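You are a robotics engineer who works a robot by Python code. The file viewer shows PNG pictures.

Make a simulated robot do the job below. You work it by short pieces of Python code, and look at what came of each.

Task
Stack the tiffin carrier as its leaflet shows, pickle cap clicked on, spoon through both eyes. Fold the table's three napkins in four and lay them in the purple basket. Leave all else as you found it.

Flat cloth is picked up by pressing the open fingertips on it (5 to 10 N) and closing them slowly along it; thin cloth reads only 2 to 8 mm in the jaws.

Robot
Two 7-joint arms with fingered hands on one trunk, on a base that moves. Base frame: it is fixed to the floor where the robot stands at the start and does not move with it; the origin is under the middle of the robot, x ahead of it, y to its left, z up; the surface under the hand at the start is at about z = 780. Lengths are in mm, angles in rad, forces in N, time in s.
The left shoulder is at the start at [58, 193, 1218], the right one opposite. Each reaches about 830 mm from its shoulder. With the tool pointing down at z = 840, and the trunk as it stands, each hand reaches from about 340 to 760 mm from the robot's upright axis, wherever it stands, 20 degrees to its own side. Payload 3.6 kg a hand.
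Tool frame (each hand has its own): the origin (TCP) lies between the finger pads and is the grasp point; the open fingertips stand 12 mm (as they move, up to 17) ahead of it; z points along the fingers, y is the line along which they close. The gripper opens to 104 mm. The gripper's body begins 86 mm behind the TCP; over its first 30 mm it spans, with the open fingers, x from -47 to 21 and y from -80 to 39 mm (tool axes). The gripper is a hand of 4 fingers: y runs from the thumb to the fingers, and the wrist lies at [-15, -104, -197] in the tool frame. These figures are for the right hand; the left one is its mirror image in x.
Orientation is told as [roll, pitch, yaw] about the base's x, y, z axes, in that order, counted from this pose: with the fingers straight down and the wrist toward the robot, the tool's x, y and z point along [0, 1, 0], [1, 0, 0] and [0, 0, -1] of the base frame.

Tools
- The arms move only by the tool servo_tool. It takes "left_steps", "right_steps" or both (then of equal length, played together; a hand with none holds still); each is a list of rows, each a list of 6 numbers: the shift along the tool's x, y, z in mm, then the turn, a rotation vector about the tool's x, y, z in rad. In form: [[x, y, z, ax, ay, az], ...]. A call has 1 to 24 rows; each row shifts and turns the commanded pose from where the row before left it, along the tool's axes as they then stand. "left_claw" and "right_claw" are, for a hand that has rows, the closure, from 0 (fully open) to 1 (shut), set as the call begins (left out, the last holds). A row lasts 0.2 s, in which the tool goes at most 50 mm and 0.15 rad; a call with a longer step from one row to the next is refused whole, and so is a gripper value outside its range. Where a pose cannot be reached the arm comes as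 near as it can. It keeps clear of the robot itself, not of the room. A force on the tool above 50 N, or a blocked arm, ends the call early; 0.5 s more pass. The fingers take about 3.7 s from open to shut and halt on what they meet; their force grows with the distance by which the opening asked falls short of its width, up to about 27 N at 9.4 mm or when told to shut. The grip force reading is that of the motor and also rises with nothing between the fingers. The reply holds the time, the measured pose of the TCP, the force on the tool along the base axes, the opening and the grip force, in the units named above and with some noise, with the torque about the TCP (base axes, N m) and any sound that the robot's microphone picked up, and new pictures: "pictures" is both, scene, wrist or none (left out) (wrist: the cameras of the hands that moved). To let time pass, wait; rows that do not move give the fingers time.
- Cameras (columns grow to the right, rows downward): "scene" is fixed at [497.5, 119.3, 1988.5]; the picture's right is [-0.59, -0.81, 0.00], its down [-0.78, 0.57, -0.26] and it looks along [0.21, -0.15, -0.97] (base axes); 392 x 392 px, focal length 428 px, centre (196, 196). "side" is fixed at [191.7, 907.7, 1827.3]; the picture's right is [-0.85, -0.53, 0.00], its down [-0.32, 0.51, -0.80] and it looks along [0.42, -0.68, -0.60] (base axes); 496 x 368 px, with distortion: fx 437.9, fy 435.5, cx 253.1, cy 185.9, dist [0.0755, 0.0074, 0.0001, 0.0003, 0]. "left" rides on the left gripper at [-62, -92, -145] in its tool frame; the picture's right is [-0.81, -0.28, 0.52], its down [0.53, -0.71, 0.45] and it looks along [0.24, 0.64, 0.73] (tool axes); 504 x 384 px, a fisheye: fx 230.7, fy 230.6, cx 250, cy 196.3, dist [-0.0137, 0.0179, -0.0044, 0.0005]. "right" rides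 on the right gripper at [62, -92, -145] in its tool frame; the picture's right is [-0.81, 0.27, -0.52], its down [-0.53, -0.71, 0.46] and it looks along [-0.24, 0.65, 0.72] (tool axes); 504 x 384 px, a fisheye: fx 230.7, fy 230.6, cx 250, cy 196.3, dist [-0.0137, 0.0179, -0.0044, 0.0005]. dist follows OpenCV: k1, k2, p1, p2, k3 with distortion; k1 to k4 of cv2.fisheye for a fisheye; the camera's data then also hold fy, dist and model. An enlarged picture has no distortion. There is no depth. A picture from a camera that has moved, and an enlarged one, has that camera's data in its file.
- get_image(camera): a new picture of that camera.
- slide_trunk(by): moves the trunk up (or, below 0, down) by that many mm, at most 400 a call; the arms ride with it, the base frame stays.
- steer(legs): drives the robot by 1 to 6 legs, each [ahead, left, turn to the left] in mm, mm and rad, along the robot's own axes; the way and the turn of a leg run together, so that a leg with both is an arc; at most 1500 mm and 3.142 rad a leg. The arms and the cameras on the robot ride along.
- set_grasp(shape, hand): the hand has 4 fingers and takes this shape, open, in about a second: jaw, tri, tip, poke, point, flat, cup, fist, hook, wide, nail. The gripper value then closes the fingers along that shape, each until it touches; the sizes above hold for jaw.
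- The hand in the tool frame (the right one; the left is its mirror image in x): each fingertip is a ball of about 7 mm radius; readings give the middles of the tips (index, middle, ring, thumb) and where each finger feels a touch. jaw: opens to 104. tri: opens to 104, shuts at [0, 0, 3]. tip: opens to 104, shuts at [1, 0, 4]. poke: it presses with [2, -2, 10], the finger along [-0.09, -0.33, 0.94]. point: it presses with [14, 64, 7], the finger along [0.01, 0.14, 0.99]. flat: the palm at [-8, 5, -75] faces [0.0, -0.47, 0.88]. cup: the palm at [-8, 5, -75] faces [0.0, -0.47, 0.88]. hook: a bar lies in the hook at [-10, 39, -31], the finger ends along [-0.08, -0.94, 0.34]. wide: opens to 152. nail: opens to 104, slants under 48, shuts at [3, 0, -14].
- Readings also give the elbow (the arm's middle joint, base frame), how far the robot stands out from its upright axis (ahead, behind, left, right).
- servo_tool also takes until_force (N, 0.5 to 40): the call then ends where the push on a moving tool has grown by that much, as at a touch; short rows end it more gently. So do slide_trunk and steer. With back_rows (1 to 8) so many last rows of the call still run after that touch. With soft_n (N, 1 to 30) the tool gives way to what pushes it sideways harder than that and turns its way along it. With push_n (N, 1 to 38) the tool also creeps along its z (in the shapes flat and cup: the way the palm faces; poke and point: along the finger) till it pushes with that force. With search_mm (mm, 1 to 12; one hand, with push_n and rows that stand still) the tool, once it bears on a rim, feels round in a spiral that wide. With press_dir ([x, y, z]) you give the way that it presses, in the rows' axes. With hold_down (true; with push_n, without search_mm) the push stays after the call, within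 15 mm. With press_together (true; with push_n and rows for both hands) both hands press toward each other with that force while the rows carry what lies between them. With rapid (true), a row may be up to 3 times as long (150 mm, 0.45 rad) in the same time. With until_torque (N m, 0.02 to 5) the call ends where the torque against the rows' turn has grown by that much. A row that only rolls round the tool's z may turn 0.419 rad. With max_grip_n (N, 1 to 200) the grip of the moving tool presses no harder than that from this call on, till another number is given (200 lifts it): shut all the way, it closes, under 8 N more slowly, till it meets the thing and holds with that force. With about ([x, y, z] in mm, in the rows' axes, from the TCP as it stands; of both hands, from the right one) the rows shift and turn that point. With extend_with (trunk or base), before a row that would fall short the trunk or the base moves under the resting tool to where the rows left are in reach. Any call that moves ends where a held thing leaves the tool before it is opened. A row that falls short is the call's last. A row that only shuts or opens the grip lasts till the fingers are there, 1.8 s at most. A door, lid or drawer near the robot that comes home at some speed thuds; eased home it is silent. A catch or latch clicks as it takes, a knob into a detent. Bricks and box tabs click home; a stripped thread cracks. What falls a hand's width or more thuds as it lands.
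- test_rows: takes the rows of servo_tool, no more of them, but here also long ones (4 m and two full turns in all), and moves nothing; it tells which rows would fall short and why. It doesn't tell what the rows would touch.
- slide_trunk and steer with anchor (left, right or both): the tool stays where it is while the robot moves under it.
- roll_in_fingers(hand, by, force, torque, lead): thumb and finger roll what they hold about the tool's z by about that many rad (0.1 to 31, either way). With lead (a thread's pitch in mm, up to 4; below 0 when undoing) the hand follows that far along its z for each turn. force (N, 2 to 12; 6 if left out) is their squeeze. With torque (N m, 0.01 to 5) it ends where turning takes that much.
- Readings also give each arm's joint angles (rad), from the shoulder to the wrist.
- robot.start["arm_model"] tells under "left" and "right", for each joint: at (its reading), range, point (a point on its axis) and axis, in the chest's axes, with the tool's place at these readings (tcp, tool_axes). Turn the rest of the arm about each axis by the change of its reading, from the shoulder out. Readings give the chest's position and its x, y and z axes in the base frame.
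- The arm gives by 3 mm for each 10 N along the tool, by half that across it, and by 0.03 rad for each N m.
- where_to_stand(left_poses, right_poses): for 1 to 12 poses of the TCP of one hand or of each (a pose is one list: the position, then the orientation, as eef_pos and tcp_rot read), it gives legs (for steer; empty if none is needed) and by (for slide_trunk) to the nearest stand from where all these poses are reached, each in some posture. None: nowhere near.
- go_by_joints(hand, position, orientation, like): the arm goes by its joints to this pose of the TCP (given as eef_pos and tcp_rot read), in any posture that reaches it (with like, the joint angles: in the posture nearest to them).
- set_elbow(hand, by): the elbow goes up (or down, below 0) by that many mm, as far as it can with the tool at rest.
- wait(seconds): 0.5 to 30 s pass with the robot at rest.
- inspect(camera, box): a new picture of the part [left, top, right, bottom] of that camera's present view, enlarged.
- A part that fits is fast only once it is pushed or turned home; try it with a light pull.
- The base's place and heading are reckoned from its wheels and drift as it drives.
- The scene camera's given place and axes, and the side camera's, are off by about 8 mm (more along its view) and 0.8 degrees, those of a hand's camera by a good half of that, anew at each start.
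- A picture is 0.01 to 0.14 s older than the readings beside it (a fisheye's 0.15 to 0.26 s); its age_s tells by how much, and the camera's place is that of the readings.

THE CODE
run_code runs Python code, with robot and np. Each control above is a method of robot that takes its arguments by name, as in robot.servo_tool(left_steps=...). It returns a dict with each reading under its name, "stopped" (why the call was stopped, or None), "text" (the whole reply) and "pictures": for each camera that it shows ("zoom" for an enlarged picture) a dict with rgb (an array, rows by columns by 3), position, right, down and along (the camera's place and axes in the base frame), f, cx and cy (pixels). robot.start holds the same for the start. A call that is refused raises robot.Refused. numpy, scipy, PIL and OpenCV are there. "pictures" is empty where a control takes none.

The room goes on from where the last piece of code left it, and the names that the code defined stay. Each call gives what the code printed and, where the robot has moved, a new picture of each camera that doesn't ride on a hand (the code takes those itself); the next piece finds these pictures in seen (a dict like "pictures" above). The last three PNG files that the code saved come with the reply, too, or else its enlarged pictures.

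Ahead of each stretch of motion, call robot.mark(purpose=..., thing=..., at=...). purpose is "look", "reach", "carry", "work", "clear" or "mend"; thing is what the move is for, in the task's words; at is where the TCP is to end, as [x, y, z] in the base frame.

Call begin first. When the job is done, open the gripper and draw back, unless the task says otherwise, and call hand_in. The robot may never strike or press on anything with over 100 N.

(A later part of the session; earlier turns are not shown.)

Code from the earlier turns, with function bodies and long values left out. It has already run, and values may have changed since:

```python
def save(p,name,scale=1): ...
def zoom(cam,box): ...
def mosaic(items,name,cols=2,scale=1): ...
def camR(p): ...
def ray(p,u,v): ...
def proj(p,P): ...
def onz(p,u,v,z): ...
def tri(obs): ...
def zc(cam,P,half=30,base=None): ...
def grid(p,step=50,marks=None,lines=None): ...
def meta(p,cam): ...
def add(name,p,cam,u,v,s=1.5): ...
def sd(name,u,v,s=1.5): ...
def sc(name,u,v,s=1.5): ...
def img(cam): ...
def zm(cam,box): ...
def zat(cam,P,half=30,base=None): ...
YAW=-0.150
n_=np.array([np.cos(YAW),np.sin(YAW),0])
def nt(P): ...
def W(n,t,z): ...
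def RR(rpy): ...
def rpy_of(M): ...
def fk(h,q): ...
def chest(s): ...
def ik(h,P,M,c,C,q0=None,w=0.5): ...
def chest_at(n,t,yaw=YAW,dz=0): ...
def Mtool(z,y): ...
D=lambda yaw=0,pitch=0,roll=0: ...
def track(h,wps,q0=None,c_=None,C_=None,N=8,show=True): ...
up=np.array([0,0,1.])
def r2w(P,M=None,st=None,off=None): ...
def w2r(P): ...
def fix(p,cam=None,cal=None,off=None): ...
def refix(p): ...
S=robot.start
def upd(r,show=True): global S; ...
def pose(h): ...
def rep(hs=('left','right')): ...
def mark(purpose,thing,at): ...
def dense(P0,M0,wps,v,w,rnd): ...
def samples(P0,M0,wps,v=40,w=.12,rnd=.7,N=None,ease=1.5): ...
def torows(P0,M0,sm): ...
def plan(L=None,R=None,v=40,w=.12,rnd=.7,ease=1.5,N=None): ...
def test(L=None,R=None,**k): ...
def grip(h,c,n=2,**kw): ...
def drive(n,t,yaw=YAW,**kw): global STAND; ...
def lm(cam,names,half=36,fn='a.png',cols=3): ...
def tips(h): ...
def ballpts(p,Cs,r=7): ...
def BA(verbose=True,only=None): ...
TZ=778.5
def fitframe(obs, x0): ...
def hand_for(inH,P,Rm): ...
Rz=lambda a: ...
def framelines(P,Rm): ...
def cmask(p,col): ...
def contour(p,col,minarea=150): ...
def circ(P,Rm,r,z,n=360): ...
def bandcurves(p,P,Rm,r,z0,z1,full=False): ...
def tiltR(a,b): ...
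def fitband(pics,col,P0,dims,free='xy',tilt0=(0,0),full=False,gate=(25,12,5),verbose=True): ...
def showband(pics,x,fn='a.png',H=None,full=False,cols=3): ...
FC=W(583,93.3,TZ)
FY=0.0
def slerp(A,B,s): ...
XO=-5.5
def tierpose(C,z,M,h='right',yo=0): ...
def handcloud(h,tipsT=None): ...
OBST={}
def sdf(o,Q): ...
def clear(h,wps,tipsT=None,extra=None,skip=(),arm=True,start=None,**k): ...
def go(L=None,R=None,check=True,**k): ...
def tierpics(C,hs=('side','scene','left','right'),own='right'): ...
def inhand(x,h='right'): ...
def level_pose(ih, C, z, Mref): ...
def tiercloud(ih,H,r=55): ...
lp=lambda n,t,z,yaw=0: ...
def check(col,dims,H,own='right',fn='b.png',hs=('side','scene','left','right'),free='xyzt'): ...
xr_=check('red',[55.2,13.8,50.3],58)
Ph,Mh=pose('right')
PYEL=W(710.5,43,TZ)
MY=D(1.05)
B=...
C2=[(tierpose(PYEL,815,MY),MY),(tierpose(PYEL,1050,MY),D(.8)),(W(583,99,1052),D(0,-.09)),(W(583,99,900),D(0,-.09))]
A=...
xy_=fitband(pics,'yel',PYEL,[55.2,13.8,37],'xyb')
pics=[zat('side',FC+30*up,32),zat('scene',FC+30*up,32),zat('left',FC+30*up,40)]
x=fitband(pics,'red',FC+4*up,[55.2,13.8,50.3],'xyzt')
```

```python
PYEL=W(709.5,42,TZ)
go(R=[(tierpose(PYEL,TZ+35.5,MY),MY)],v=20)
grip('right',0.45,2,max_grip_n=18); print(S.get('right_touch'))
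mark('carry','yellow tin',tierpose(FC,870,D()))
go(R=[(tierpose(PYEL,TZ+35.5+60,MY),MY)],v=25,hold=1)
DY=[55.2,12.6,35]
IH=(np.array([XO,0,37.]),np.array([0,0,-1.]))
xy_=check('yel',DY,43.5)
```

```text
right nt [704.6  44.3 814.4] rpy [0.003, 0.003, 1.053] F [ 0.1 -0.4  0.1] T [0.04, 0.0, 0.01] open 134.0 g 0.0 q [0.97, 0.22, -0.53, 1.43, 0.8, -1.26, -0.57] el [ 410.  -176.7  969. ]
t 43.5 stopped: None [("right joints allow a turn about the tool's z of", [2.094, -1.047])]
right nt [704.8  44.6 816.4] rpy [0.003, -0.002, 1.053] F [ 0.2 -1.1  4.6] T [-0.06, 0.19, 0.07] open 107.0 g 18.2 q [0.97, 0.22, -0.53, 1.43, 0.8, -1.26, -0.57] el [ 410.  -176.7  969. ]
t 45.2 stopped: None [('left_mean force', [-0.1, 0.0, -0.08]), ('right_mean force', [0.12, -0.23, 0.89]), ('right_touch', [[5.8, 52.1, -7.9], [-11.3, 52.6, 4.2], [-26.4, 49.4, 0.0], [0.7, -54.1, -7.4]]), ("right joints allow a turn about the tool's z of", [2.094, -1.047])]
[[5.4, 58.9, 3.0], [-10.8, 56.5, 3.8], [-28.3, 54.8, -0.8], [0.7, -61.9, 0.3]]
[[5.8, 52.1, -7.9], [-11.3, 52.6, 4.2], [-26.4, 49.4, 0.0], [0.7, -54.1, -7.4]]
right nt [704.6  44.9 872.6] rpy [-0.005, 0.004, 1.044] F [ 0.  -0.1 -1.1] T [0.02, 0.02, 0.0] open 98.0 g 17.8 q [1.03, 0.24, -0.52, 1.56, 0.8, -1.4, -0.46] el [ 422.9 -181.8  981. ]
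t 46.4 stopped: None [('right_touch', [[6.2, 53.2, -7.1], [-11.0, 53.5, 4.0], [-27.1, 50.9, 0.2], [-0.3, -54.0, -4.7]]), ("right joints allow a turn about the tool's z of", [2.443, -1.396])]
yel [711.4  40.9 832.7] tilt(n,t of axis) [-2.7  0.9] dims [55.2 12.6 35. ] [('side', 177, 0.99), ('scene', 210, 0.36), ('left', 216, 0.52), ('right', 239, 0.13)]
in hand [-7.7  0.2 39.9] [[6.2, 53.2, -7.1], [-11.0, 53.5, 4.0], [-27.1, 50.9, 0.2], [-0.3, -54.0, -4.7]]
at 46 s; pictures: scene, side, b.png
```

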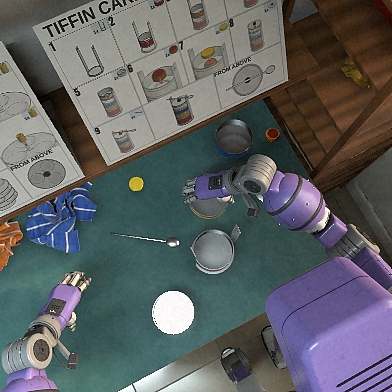

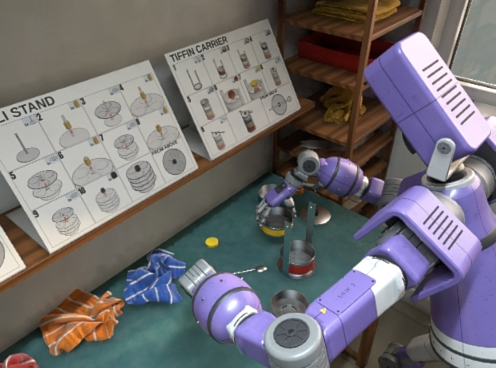

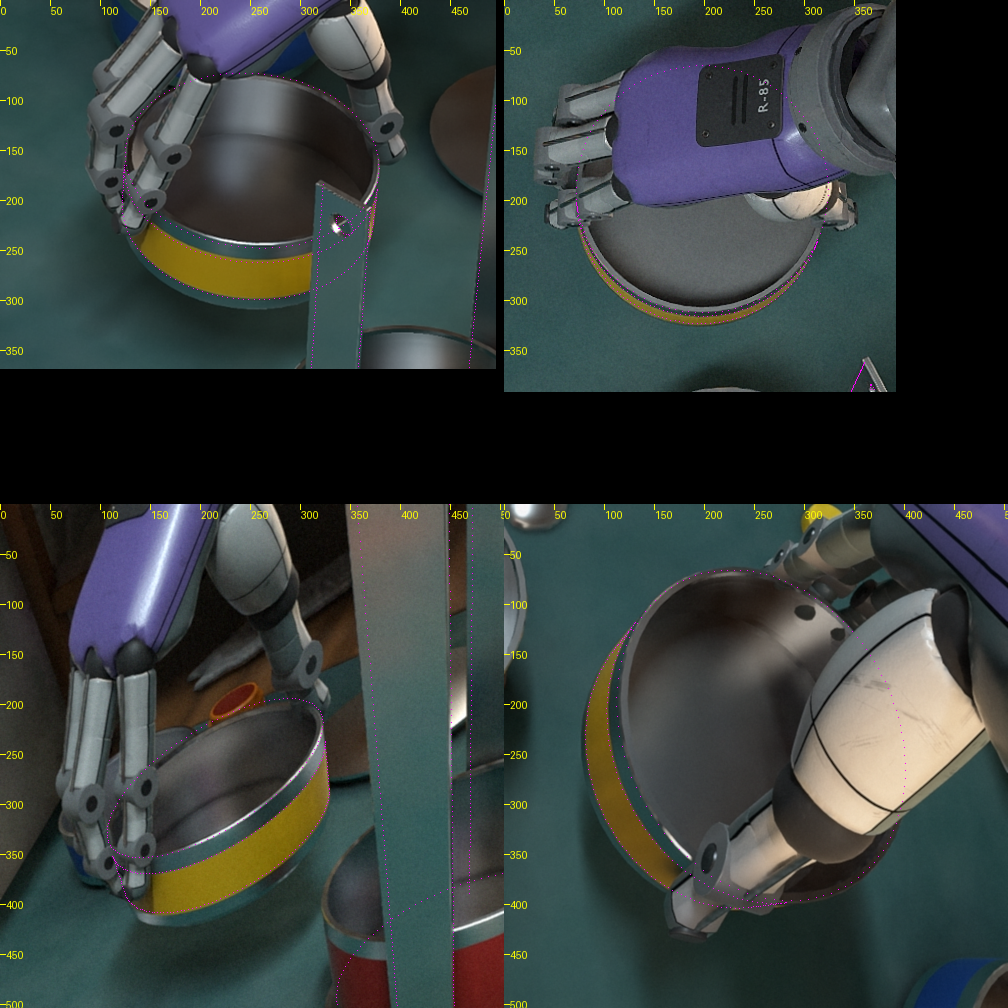

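```python
IH=inhand(xy_); del OBST['yel']
wp=[lp(705,45,1000,.9),lp(660,65,1022,.45),lp(583,93.1,1022,0),lp(583,93.1,1007,0)]
clear('right',wp,extra=tiercloud(IH,44),v=30)
go(R=wp,v=30,hold=1)
xy_=check('yel',DY,43.5)
```

```text
right 16 rows; clearances {'upL': (5, 15, 46), 'upR': (5, 15, 82), 'stack': (28, 0, 48)} max q4 2.2 ikerr 0.0
right nt [ 583.6   98.5 1047.9] rpy [0.04, 0.019, 0.004] F [ 0.2 -0.1 -1.1] T [0.01, 0.02, 0.01] open 105.0 g 17.6 q [1.7, 0.31, -1.21, 2.19, 0.82, -1.98, 1.56] el [ 521.6 -192.2 1143. ]
t 50.3 stopped: None [('right_touch', [[5.4, 50.5, -7.6], [-10.5, 51.9, 4.2], [-25.1, 49.1, 1.2], [0.7, -56.2, -7.7]]), ("right joints allow a turn about the tool's z of", [2.094, -4.363])]
yel [ 576.6   91.8 1012.2] tilt(n,t of axis) [ 3.4 -0. ] dims [55.2 12.6 35. ] [('side', 295, 0.3), ('scene', 185, 0.66), ('left', 0, None), ('right', 251, 0.26)]
in hand [-8.1 -6.3 35.5] [[5.4, 50.5, -7.6], [-10.5, 51.9, 4.2], [-25.1, 49.1, 1.2], [0.7, -56.2, -7.7]]
at 50 s; pictures: scene, side, b.png
```

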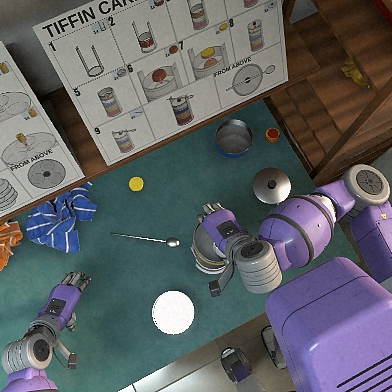

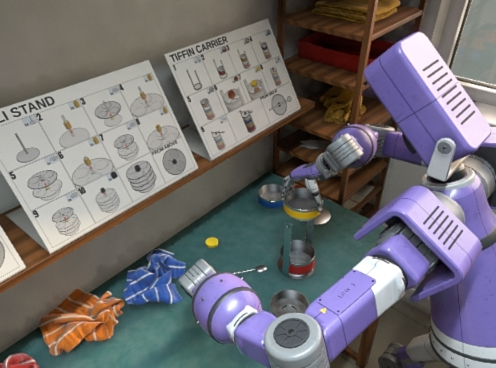

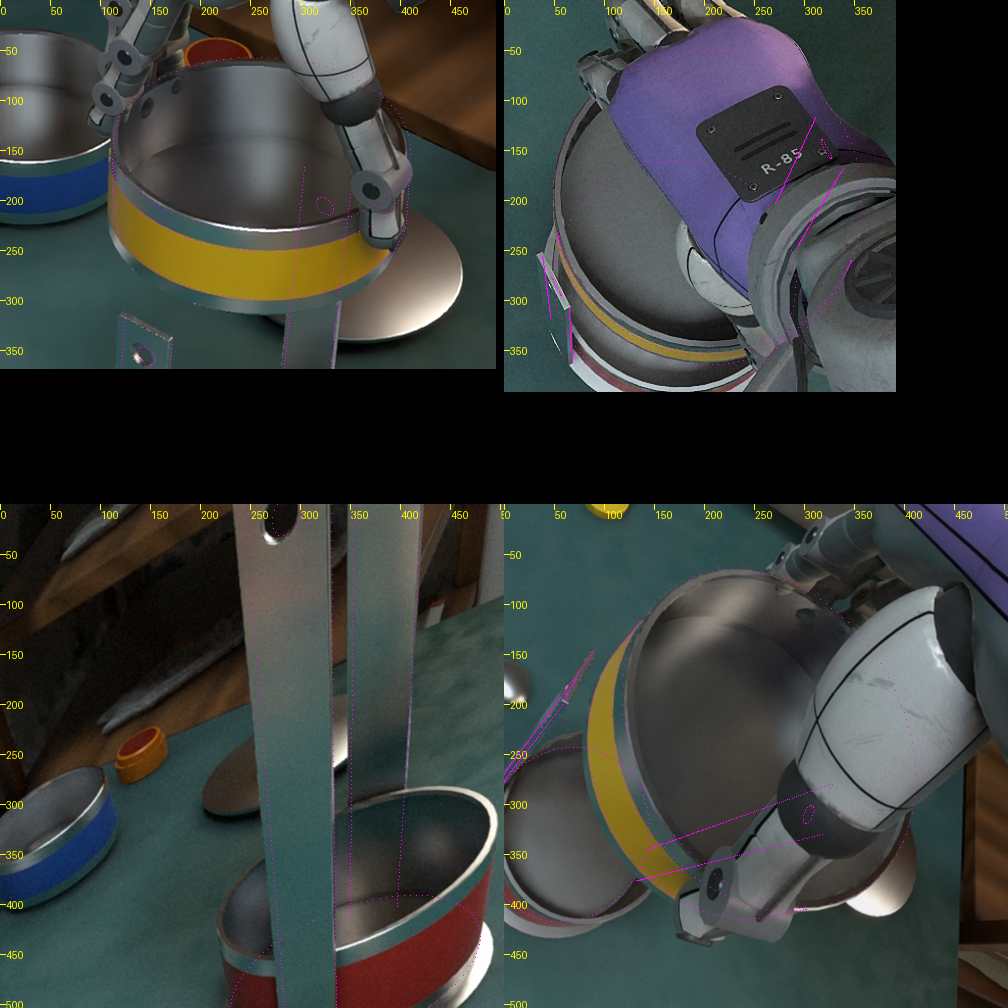

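```python
Ph,Mh=pose('right'); ih=inhand(xy_); a=ih[1]*.6+np.array([0,0,-1.])*.4; IH=(np.array([-8.0,-4.5,35.8]),a/np.linalg.norm(a))
r=go(R=[lp(582.5,93,1004),lp(582.5,93,980)],v=5,until_force=2.5,ease=.5)
if not r['stopped']:
    r=go(R=[lp(582.5,93,848)],v=22,hold=1)
xy_=check('yel',DY,43.5)
```

```text
right nt [ 586.1  100.8 1015.6] rpy [0.026, -0.026, -0.001] F [ 0.2 -0.2 -0.9] T [0.04, 0.05, 0.02] open 106.2 g 18.5 q [1.85, 0.35, -1.48, 2.2, 0.83, -1.81, 1.73] el [ 526.2 -202.6 1179. ]
t 52.2 stopped: None [('right_touch', [[5.9, 51.0, -6.2], [-10.2, 52.1, 3.9], [-26.2, 48.3, 0.9], [0.7, -56.1, -6.0]]), ("right joints allow a turn about the tool's z of", [1.396, -4.363])]
right nt [586.7 100.3 883.9] rpy [0.026, -0.026, -0.001] F [ 0.1 -0.2 -0.9] T [0.03, 0.03, 0.01] open 96.8 g 18.2 q [1.64, 0.36, -1.73, 2.09, 0.49, -1.62, 1.79] el [ 508.4 -205.3 1110. ]
t 54.3 stopped: None [('right_touch', [[6.1, 50.8, -6.2], [-10.9, 52.1, 4.7], [-25.2, 49.4, 1.4], [0.7, -55.6, -6.2]]), ("right joints allow a turn about the tool's z of", [1.396, -1.396])]
yel [583.2  94.  846.4] tilt(n,t of axis) [-0.   0.8] dims [55.2 12.6 35. ] [('side', 229, 0.26), ('scene', 0, None), ('left', 211, 0.29), ('right', 200, 0.4)]
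in hand [-7.3 -4.5 37.2] [[6.1, 50.8, -6.2], [-10.9, 52.1, 4.7], [-25.2, 49.4, 1.4], [0.7, -55.6, -6.2]]
at 54 s; pictures: scene, side, b.png
```

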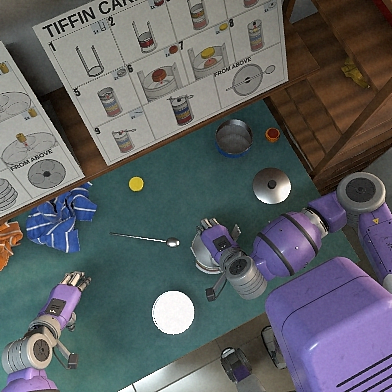

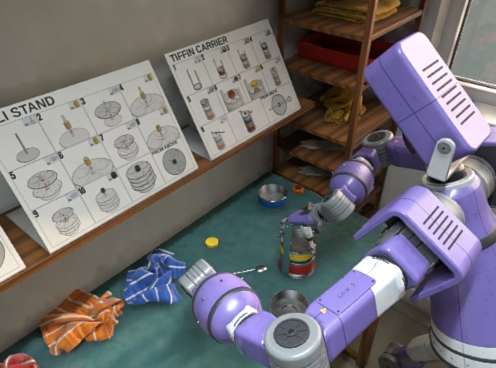

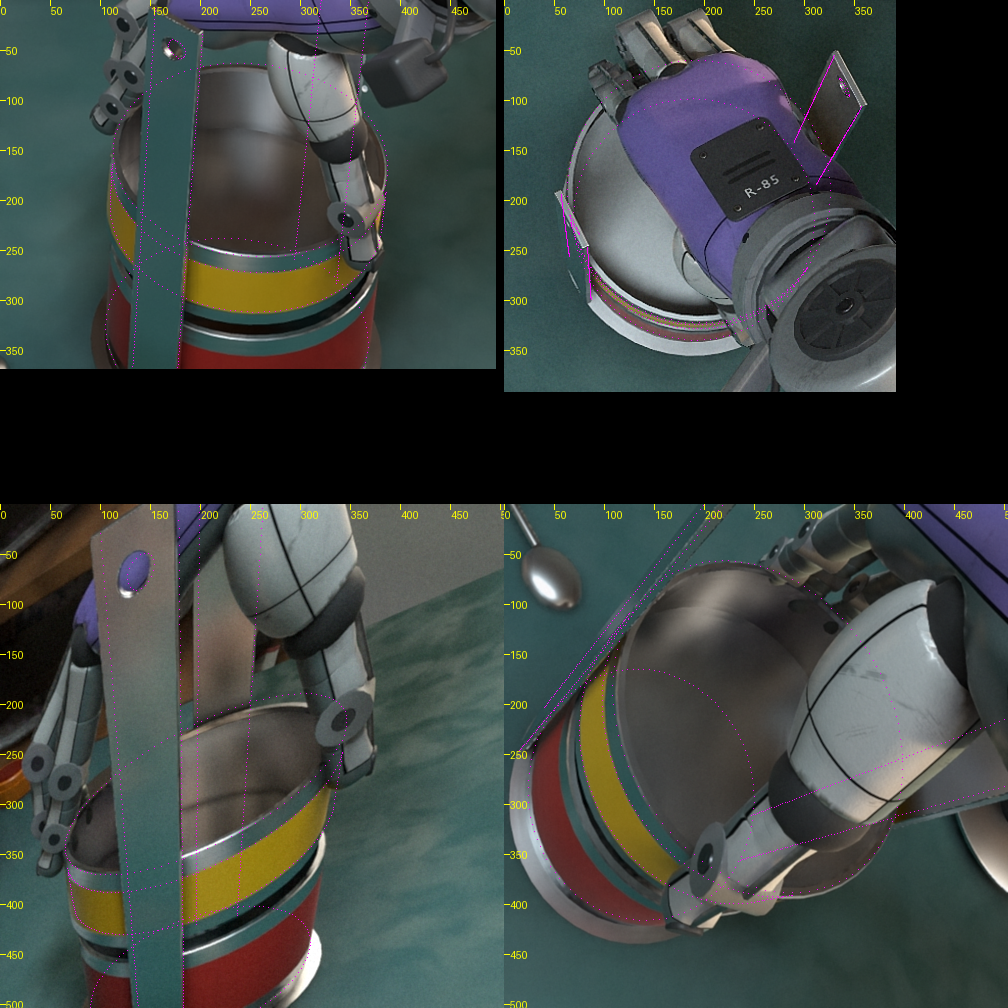

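```python
DR=[55.2,12.6,49]
pics=[zat('side',FC+55*up,36),zat('left',FC+55*up,45),zat('right',FC+60*up,85)]
a=fitband(pics,'red',FC+2*up,DR,'xyz',gate=(12,6,3)); b=fitband(pics,'yel',xy_[:3],DY,'xyz',gate=(12,6,3))
d=a[:3]-b[:3]; d[2]=0; print(nt(d))
Ph,Mh=pose('right')
r=go(R=[(Ph+d*.8-4*up,Mh),(Ph+d*.8-22*up,Mh)],v=3,until_force=4,ease=.5)
xy_=check('yel',DY,43.5)
```

```text
red [582.5  93.7 783.7] tilt(n,t of axis) [0. 0.] dims [55.2 12.6 49. ] [('side', 242, 0.3), ('left', 169, 0.52), ('right', 184, 0.81)]
yel [583.3  94.4 845.8] tilt(n,t of axis) [0. 0.] dims [55.2 12.6 35. ] [('side', 200, 0.32), ('left', 193, 0.27), ('right', 185, 0.41)]
[-0.8 -0.7  0. ]
right nt [586.3  99.8 876.3] rpy [0.024, -0.024, -0.001] F [ 0.6 -0.2  0.5] T [0.06, 0.12, 0.02] open 96.5 g 18.1 q [1.62, 0.36, -1.73, 2.08, 0.47, -1.61, 1.79] el [ 506.4 -205.6 1105. ]
t 55.9 stopped: stopped in row 6 (right hand): the force on the tool changed by as much as was asked; the commanded pose now lies on the row's line, as far along as the tool got [('right_touch', [[5.6, 51.1, -6.1], [-10.5, 51.8, 5.3], [-25.4, 48.8, 1.4], [0.2, -55.4, -6.2]]), ("right joints allow a turn about the tool's z of", [1.396, -1.396]), ('stopped in row 6 (right hand)', "the force on the tool changed by as much as was asked; the commanded pose now lies on the row's line, as far along as the tool got")]
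yel [582.4  93.3 838.7] tilt(n,t of axis) [0.5 1. ] dims [55.2 12.6 35. ] [('side', 228, 0.32), ('scene', 0, None), ('left', 203, 0.34), ('right', 202, 0.45)]
in hand [-7.4 -4.7 37.3] [[5.6, 51.1, -6.1], [-10.5, 51.8, 5.3], [-25.4, 48.8, 1.4], [0.2, -55.4, -6.2]]
at 56 s; pictures: scene, side, b.png
```

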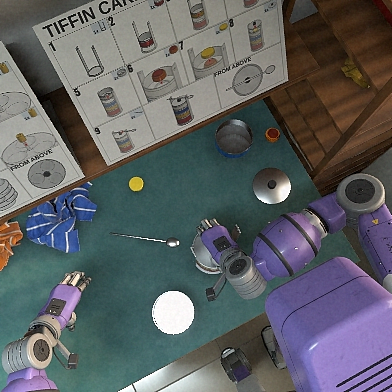

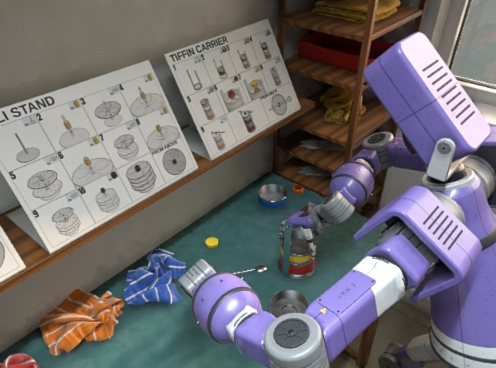

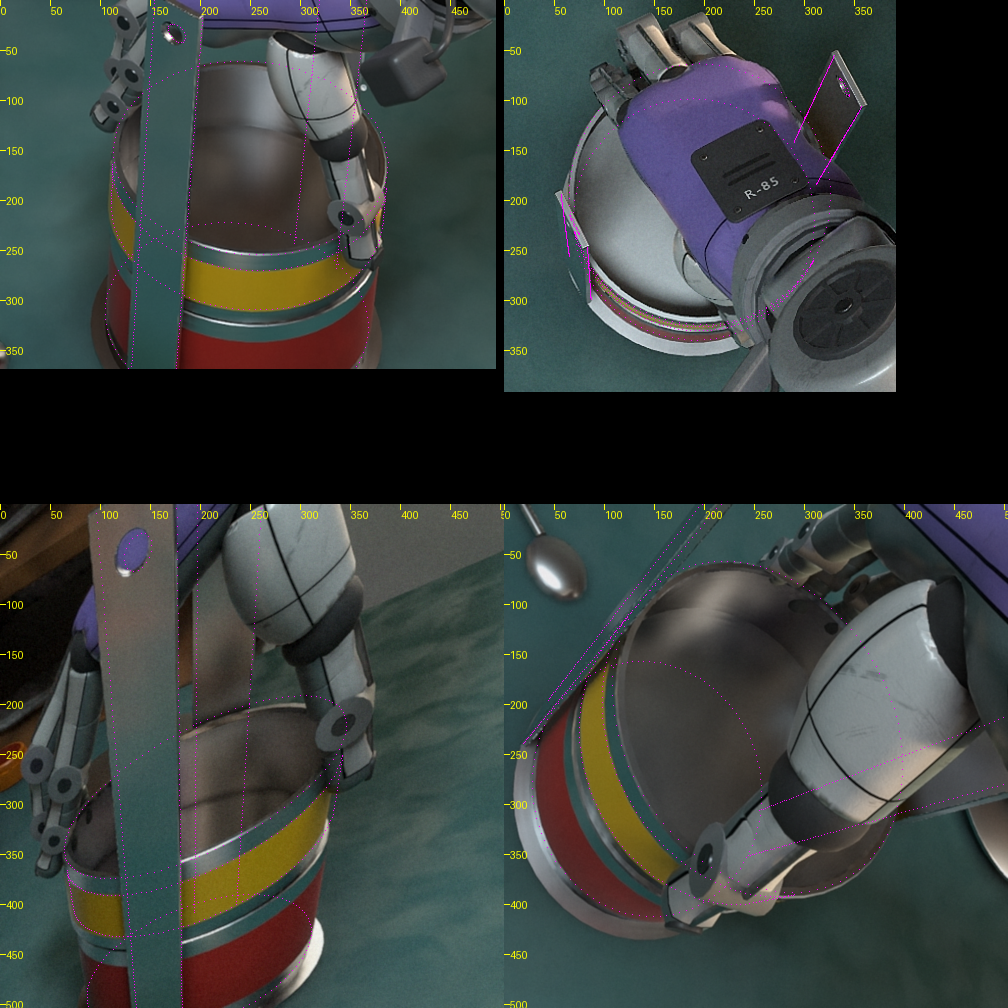

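```python
mark('clear','yellow tin',pose('right')[0]+160*up)
grip('right',0.15,1,max_grip_n=200)
OBST['stack']=('cyl',FC.copy(),55,TZ,TZ+100)
Ph,Mh=pose('right'); PB=W(849,-114,TZ); MB=D(0.15)
A=[(Ph+40*up,Mh),(W(585,99,1040),D(0,-.08)),(W(660,-20,1035),D(.15,-.15)),(W(770,-105,900),D(.15,-.08)),(tierpose(PB,865,MB),MB),(tierpose(PB,845,MB),MB)]
clear('right',A)
mark('reach','blue tin',tierpose(PB,TZ+35,MB))
go(R=A,rc=0.12,hold=1)
pics=[zat('side',FC+55*up,36),zat('scene',FC+80*up,32),zat('left',FC+55*up,45)]
a=fitband(pics,'red',FC+2*up,DR,'xyz',gate=(12,6,3)); b=fitband(pics,'yel',xy_[:3],DY,'xyzt',gate=(12,6,3))
mosaic([grid(p) for p in pics],'b.png',3)
pics=[zat('side',PB+20*up,32),zat('scene',PB+20*up,32),zat('left',PB+20*up,36),zat('right',PB+20*up,75)]
xb_=fitband(pics,'blue',PB,DY,'xyb'); showband(pics,xb_,'a.png',43.5,cols=2)
```

```text
right nt [586.2  99.7 876.2] rpy [0.024, -0.026, -0.001] F [ 0.1 -0.2  0.1] T [0.04, 0.03, 0.01] open 130.5 g 0.0 q [1.62, 0.36, -1.73, 2.08, 0.47, -1.61, 1.79] el [ 506.4 -205.6 1105. ]
t 57.6 stopped: None [('left_mean force', [0.03, 0.2, -0.19]), ('right_mean force', [0.31, -0.28, 0.48]), ("right joints allow a turn about the tool's z of", [1.396, -1.396])]
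[[6.2, 71.7, -5.3], [-10.7, 71.6, -3.5], [-28.0, 71.8, -6.6], [0.3, -72.9, -5.7]]
right 17 rows; clearances {'rack': (7, 14, 47), 'stack': (12, 0, 24), 'upR': (13, 0, 34), 'blue': (21, 16, 8), 'upL': (28, 0, 33), 'shelf': (42, 15, 43)} max q4 2.27 ikerr 0.0
right nt [ 848.3 -108.9  845. ] rpy [0.002, -0.002, 0.152] F [ 0.  -0.2  0. ] T [0.02, 0.0, 0.01] open 133.5 g 0.0 q [1.67, 0.52, -1.58, 1.03, 1.07, -0.7, 0.58] el [ 495.5 -253.8 1127. ]
t 61.5 stopped: None [("right joints allow a turn about the tool's z of", [1.222, -0.175])]
red [583.8  92.5 781.7] tilt(n,t of axis) [0. 0.] dims [55.2 12.6 49. ] [('side', 239, 0.38), ('scene', 0, None), ('left', 211, 0.54)]
yel [583.8  92.8 836. ] tilt(n,t of axis) [-0.1 -0.1] dims [55.2 12.6 35. ] [('side', 231, 0.39), ('scene', 0, None), ('left', 220, 0.34)]
blue [ 849.1 -114.1  778.5] tilt(n,t of axis) [0. 0.] dims [55.2 11.9 34.7] [('side', 261, 0.39), ('scene', 181, 0.51), ('left', 205, 0.53), ('right', 336, 0.32)]
at 62 s; pictures: scene, side, b.png, a.png
```

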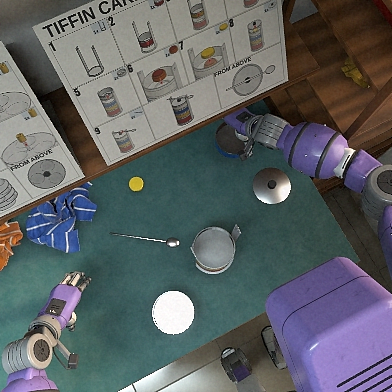

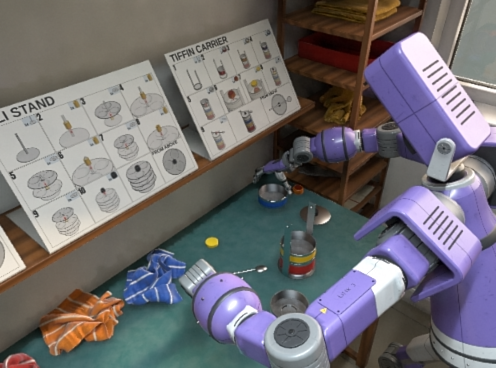

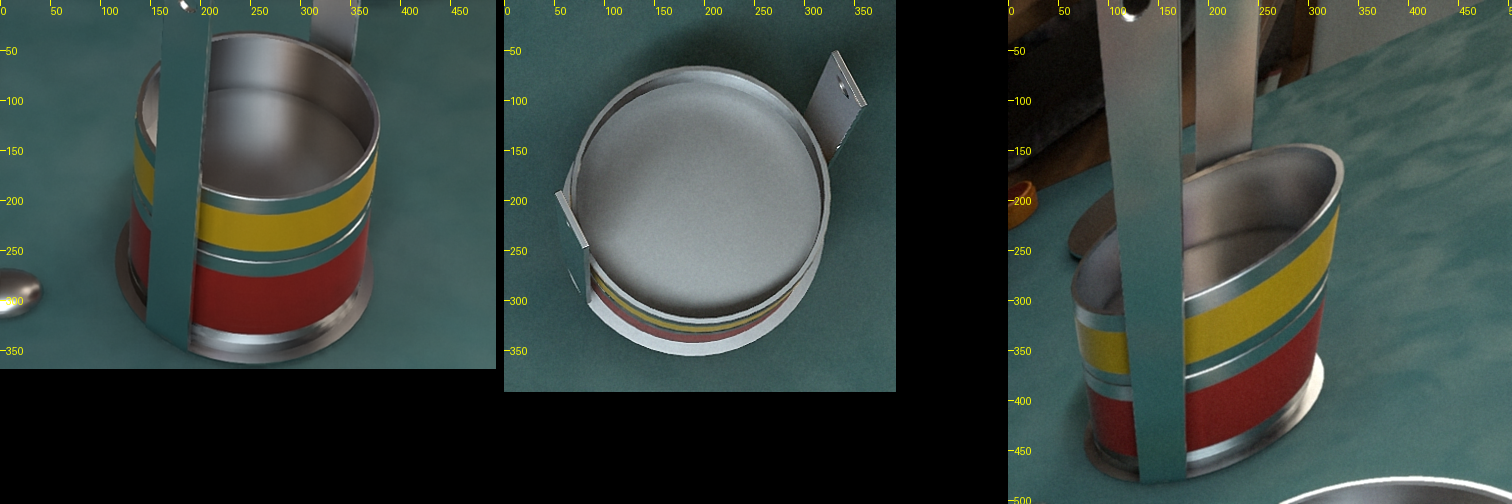

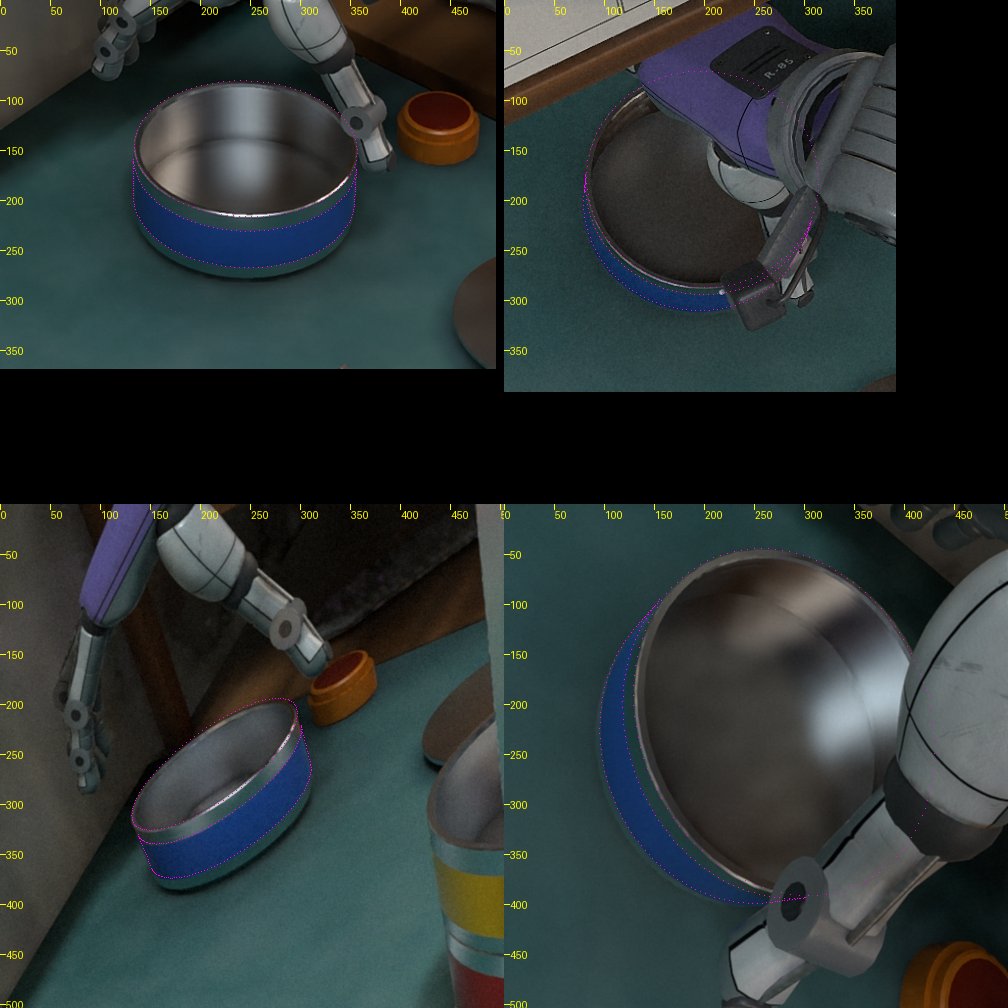

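```python
PB=W(849.1,-114.1,TZ)
go(R=[(tierpose(PB,TZ+34,MB),MB)],v=20)
grip('right',0.45,2,max_grip_n=18); print(S.get('right_touch'))
mark('carry','blue tin',tierpose(FC,910,D()))
go(R=[(tierpose(PB,TZ+34+25,MB)-10*n_,MB)],v=20,hold=1)
IH=(np.array([XO,0,37.]),np.array([0,0,-1.]))
xb_=check('blue',DY,43.5)
a=zm('side',[290,120,420,216]); b=zm('scene',[270,70,392,192])
def boxlines(lo,hi):
    ls=[]
    for z in (TZ,900,1000,1100):
        s=np.linspace(0,1,80)[:,None]
        ls.append(W(lo[0],hi[1],z)+s*(W(hi[0],hi[1],z)-W(lo[0],hi[1],z)))
    ls.append(W(lo[0],hi[1],TZ)+np.linspace(0,500,100)[:,None]*up)
    return ls
mosaic([grid(p,lines=boxlines(*OBST['rack'][1:])) for p in (a,b)],'a.png',2,1.5)
```

```text
right nt [ 848.1 -108.4  811.4] rpy [0.002, 0.0, 0.152] F [ 0.3 -0.4  0.2] T [0.04, 0.04, 0.03] open 133.5 g 0.1 q [1.62, 0.48, -1.62, 0.93, 1.09, -0.62, 0.56] el [ 497.4 -239.4 1113. ]
t 62.6 stopped: None [("right joints allow a turn about the tool's z of", [1.047, -0.175])]
right nt [ 849.3 -107.2  815. ] rpy [0.003, -0.012, 0.153] F [-0.2  0.4  6.5] T [0.11, -0.31, 0.04] open 104.0 g 17.7 q [1.63, 0.48, -1.62, 0.94, 1.07, -0.62, 0.57] el [ 496.5 -240.5 1114. ]
t 64.3 stopped: None [('left_mean force', [-0.1, 0.1, -0.19]), ('right_mean force', [-0.35, 0.0, 2.86]), ('right_touch', [[6.0, 51.9, -8.3], [-12.2, 53.3, 3.3], [-27.1, 50.1, 0.4], [-0.4, -55.3, -11.1]]), ("right joints allow a turn about the tool's z of", [1.047, -0.175])]
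[[6.5, 61.3, 2.2], [-11.3, 57.9, 3.1], [-27.7, 54.7, 0.3], [0.3, -62.8, 0.6]]
[[6.0, 51.9, -8.3], [-12.2, 53.3, 3.3], [-27.1, 50.1, 0.4], [-0.4, -55.3, -11.1]]
right nt [ 837.  -110.   834.8] rpy [-0.005, 0.016, 0.147] F [ 0.1 -0.1  0.3] T [0.03, 0.06, 0.02] open 85.0 g 0.1 q [1.66, 0.54, -1.61, 1.07, 1.04, -0.71, 0.63] el [ 493.1 -258.2 1127. ]
t 65.6 stopped: stopped in row 4 (right hand): the held thing left the tool; the commanded pose is now the measured one [("right joints allow a turn about the tool's z of", [1.222, -0.175]), ('stopped in row 4 (right hand)', 'the held thing left the tool; the commanded pose is now the measured one')]
blue [ 863.5 -133.5  777.5] tilt(n,t of axis) [-0.2 -0.1] dims [55.2 12.6 35. ] [('side', 259, 0.89), ('scene', 199, 0.42), ('left', 177, 0.72), ('right', 150, 0.92)]
in hand [-26.9  23.7  57. ] None
at 66 s; pictures: scene, side, b.png, a.png
```

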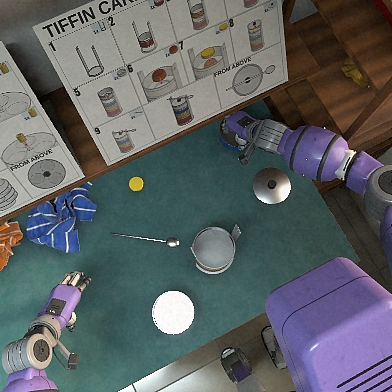

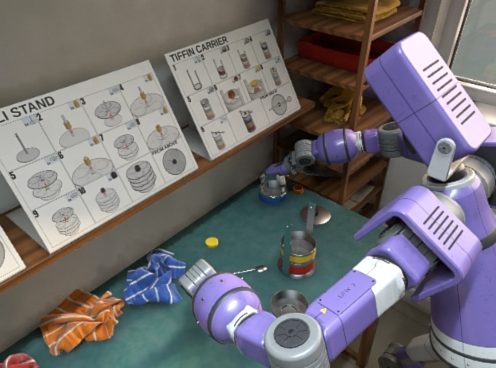

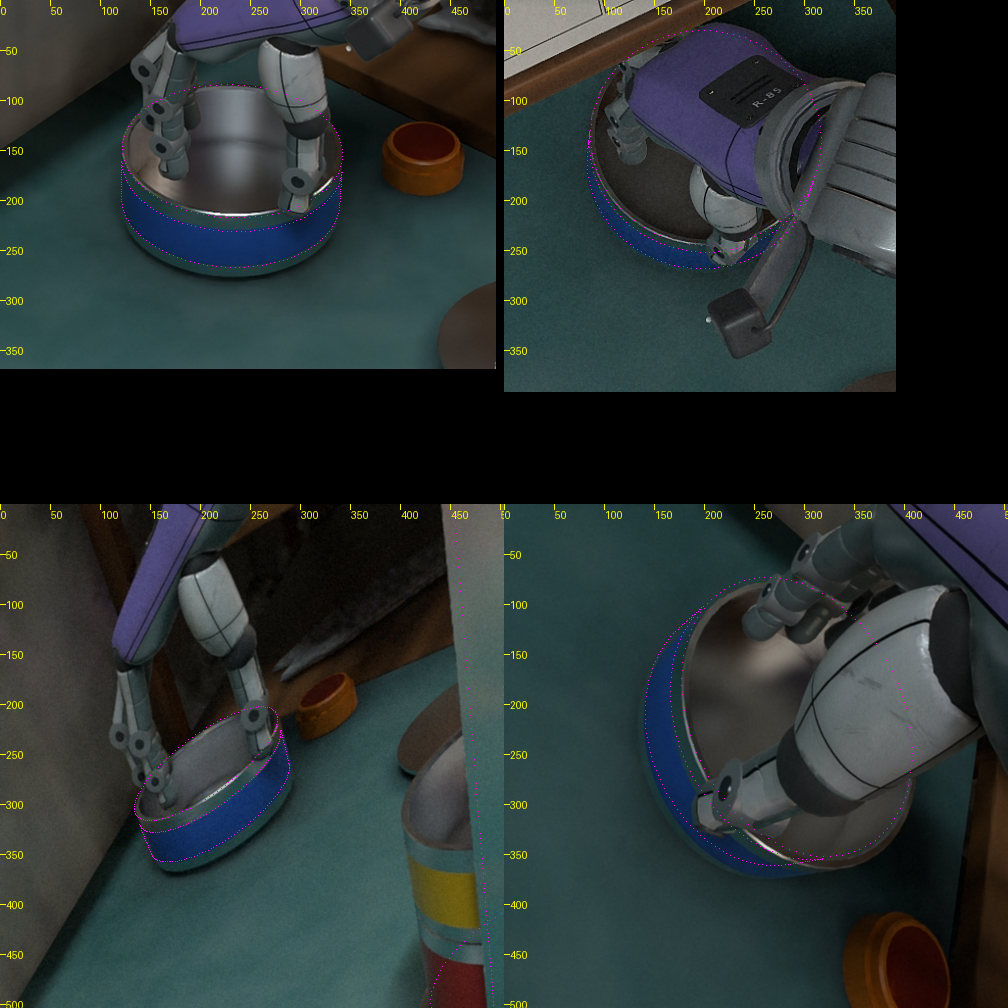

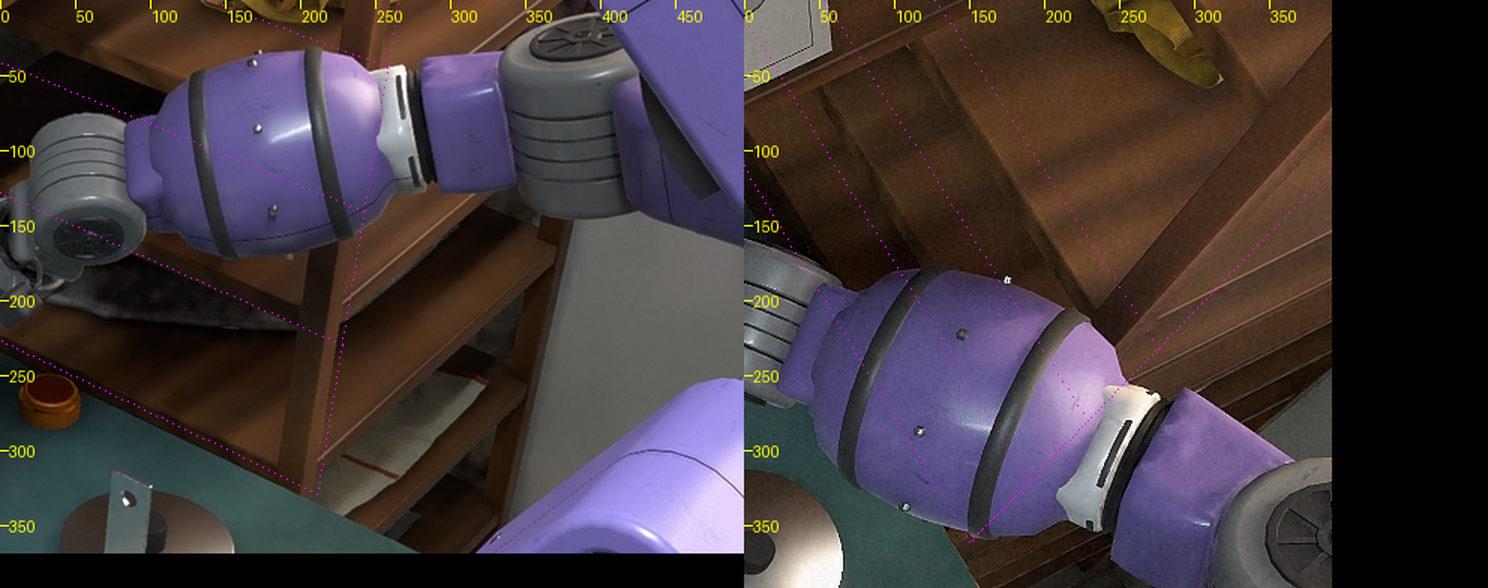

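```python
OBST['rack']=('box',[632,-900,0],[1000,-280,2000])
PB=W(863.5,-133.5,TZ); OBST['blue']=('cyl',PB.copy(),55,TZ,TZ+43)
pics=[zat('side',PB+20*up,32),zat('scene',PB+20*up,32),zat('left',PB+20*up,36),zat('right',PB+20*up,75)]
xb_=fitband(pics,'blue',PB,[55.2,12,34.7],'xy'); PB=xb_[:3].copy()
MB=D(-0.15,-0.055)
Ph,Mh=pose('right')
wp=[(Ph+10*up,Mh),(tierpose(PB,848,MB),MB)]
clear('right',wp,v=10,w=.06)
mark('mend','blue tin',tierpose(PB,TZ+36,MB))
go(R=wp,v=10,w=.06,rc=0.12,hold=2,max_grip_n=200); print(S['right_fingertips'])
pics=[zat('side',PB+20*up,32),zat('scene',PB+20*up,32),zat('left',PB+20*up,36),zat('right',PB+20*up,75)]
xb_=fitband(pics,'blue',PB,[55.2,12,34.7],'xy'); showband(pics,xb_,'a.png',42.5,cols=2)
```

```text
blue [ 862.4 -133.3  778.5] tilt(n,t of axis) [0. 0.] dims [55.2 12.  34.7] [('side', 250, 0.97), ('scene', 197, 0.61), ('left', 198, 0.93), ('right', 233, 0.97)]
right 8 rows; clearances {'blue': (0, 0, 0), 'rack': (24, 1, 48), 'table': (43, 0, 0)} max q4 1.09 ikerr 0.0
right nt [ 863.2 -127.9  847.9] rpy [-0.002, -0.052, -0.149] F [ 0.1 -0.2  0.2] T [0.03, 0.03, 0.01] open 133.8 g 0.1 q [1.66, 0.49, -1.58, 1.02, 0.8, -0.82, 1.02] el [ 499.2 -245.1 1125. ]
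t 67.8 stopped: None [('left_mean force', [-0.22, 0.12, -0.06]), ('right_mean force', [0.16, -0.29, 0.24]), ("right joints allow a turn about the tool's z of", [0.873, -0.349])]
[[6.5, 73.0, -6.8], [-10.9, 73.9, -4.1], [-27.1, 73.9, -9.4], [0.0, -73.6, -6.5]]
blue [ 863.5 -134.1  778.5] tilt(n,t of axis) [0. 0.] dims [55.2 12.  34.7] [('side', 251, 0.39), ('scene', 140, 0.9), ('left', 195, 0.51), ('right', 327, 0.9)]
at 68 s; pictures: scene, side, a.png
```

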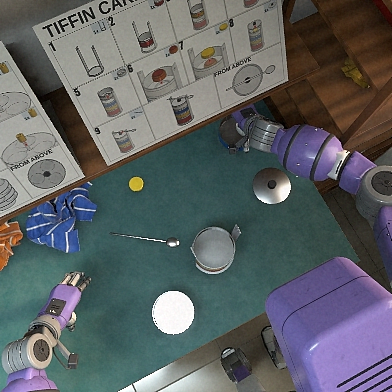

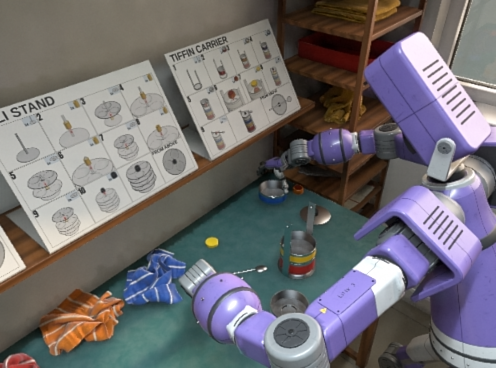

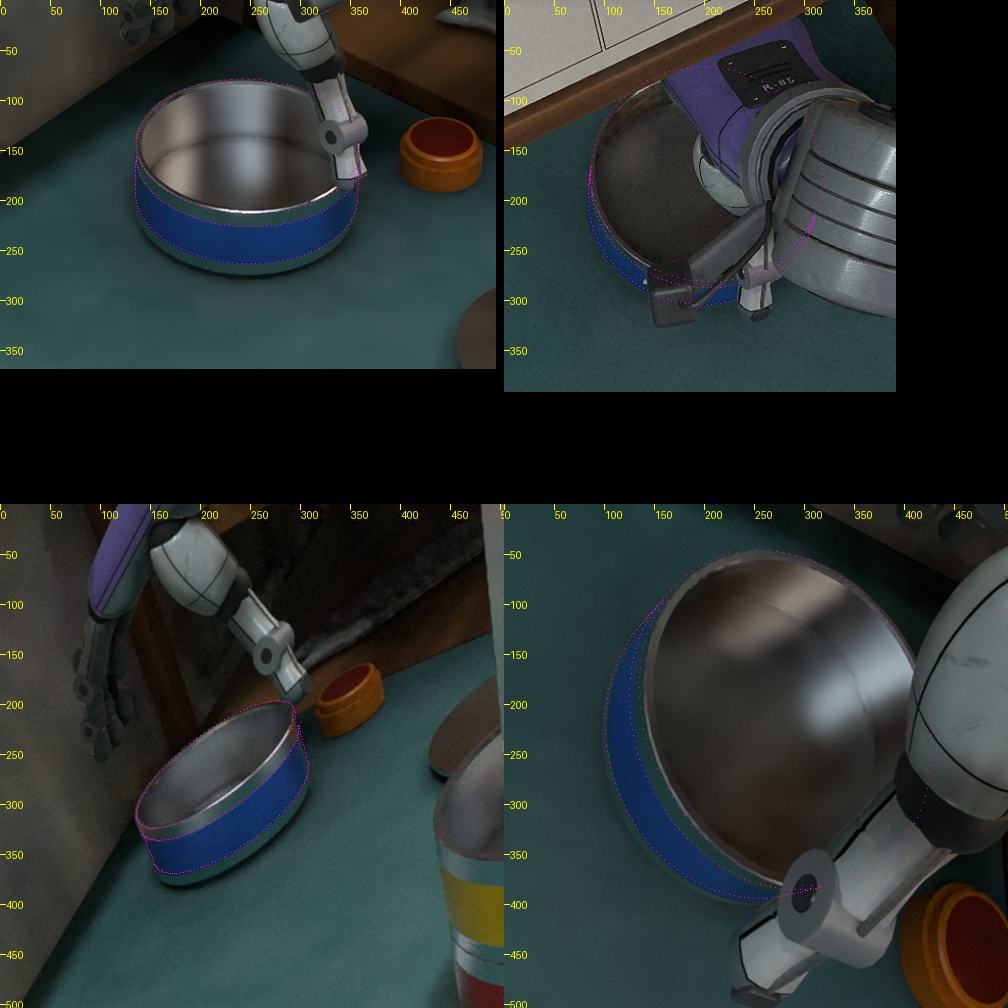

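```python
PB=W(863.2,-133.8,TZ)
go(R=[(tierpose(PB,TZ+35,MB),MB)],v=20)
grip('right',0.38,4,max_grip_n=11); print(S.get('right_touch'))
mark('carry','blue tin',tierpose(FC,910,D()))
go(R=[(pose('right')[0]+16*up,MB)],v=4,hold=2); print(S['right_fingertips'])
IH=(np.array([XO,0,37.]),np.array([0,0,-1.]))
DB=[55.2,12,34.7]
xb_=check('blue',DB,42.5)
```

```text
right nt [ 864.  -128.3  813.7] rpy [-0.002, -0.052, -0.149] F [ 0.1 -0.2  0.3] T [0.03, 0.04, 0.01] open 133.8 g 0.1 q [1.6, 0.44, -1.57, 0.91, 0.78, -0.74, 1.01] el [ 498.8 -229.  1107. ]
t 68.9 stopped: None [("right joints allow a turn about the tool's z of", [0.698, -0.349])]
right nt [ 864.2 -127.9  814.8] rpy [-0.002, -0.052, -0.148] F [-1.8  0.1  3. ] T [0.07, 0.13, 0.03] open 107.0 g 10.5 q [1.6, 0.44, -1.57, 0.91, 0.78, -0.74, 1.0] el [ 498.8 -229.  1107. ]
t 70.7 stopped: None [('left_mean force', [-0.22, 0.12, -0.07]), ('right_mean force', [-0.69, 0.07, 2.02]), ('right_touch', [[6.1, 54.4, -6.5], [-10.5, 55.3, 2.0], [-26.4, 51.3, 0.4], [0.0, -51.1, -12.0]]), ("right joints allow a turn about the tool's z of", [0.698, -0.349])]
[[6.1, 61.8, 2.0], [-11.4, 59.9, 2.7], [-28.1, 56.9, 0.7], [0.6, -62.8, 0.6]]
[[6.1, 54.4, -6.5], [-10.5, 55.3, 2.0], [-26.4, 51.3, 0.4], [0.0, -51.1, -12.0]]
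right nt [ 864.4 -128.4  829. ] rpy [0.005, -0.058, -0.149] F [ 0.3 -0.3 -1.1] T [0.05, 0.04, 0.02] open 107.0 g 10.6 q [1.63, 0.47, -1.6, 0.96, 0.79, -0.76, 1.03] el [ 499.2 -238.1 1117. ]
t 72.4 stopped: None [('left_mean force', [-0.05, 0.18, -0.1]), ('right_mean force', [0.28, -0.28, -1.03]), ('right_touch', [[5.5, 55.0, -5.9], [-10.3, 55.1, 2.6], [-26.2, 52.2, 0.1], [0.2, -52.4, -11.2]]), ("right joints allow a turn about the tool's z of", [0.873, -0.349])]
[[7.0, 60.6, 1.0], [-11.5, 61.2, 2.8], [-28.1, 56.9, 0.7], [-0.6, -60.8, 1.7]]
blue [ 863.6 -135.   791.5] tilt(n,t of axis) [0.4 0.2] dims [55.2 12.  34.7] [('side', 243, 0.21), ('scene', 121, 1.19), ('left', 150, 0.27), ('right', 255, 0.53)]
in hand [-6.8 -2.  37.4] [[5.5, 55.0, -5.9], [-10.3, 55.1, 2.6], [-26.2, 52.2, 0.1], [0.2, -52.4, -11.2]]
at 72 s; pictures: scene, side, b.png
```

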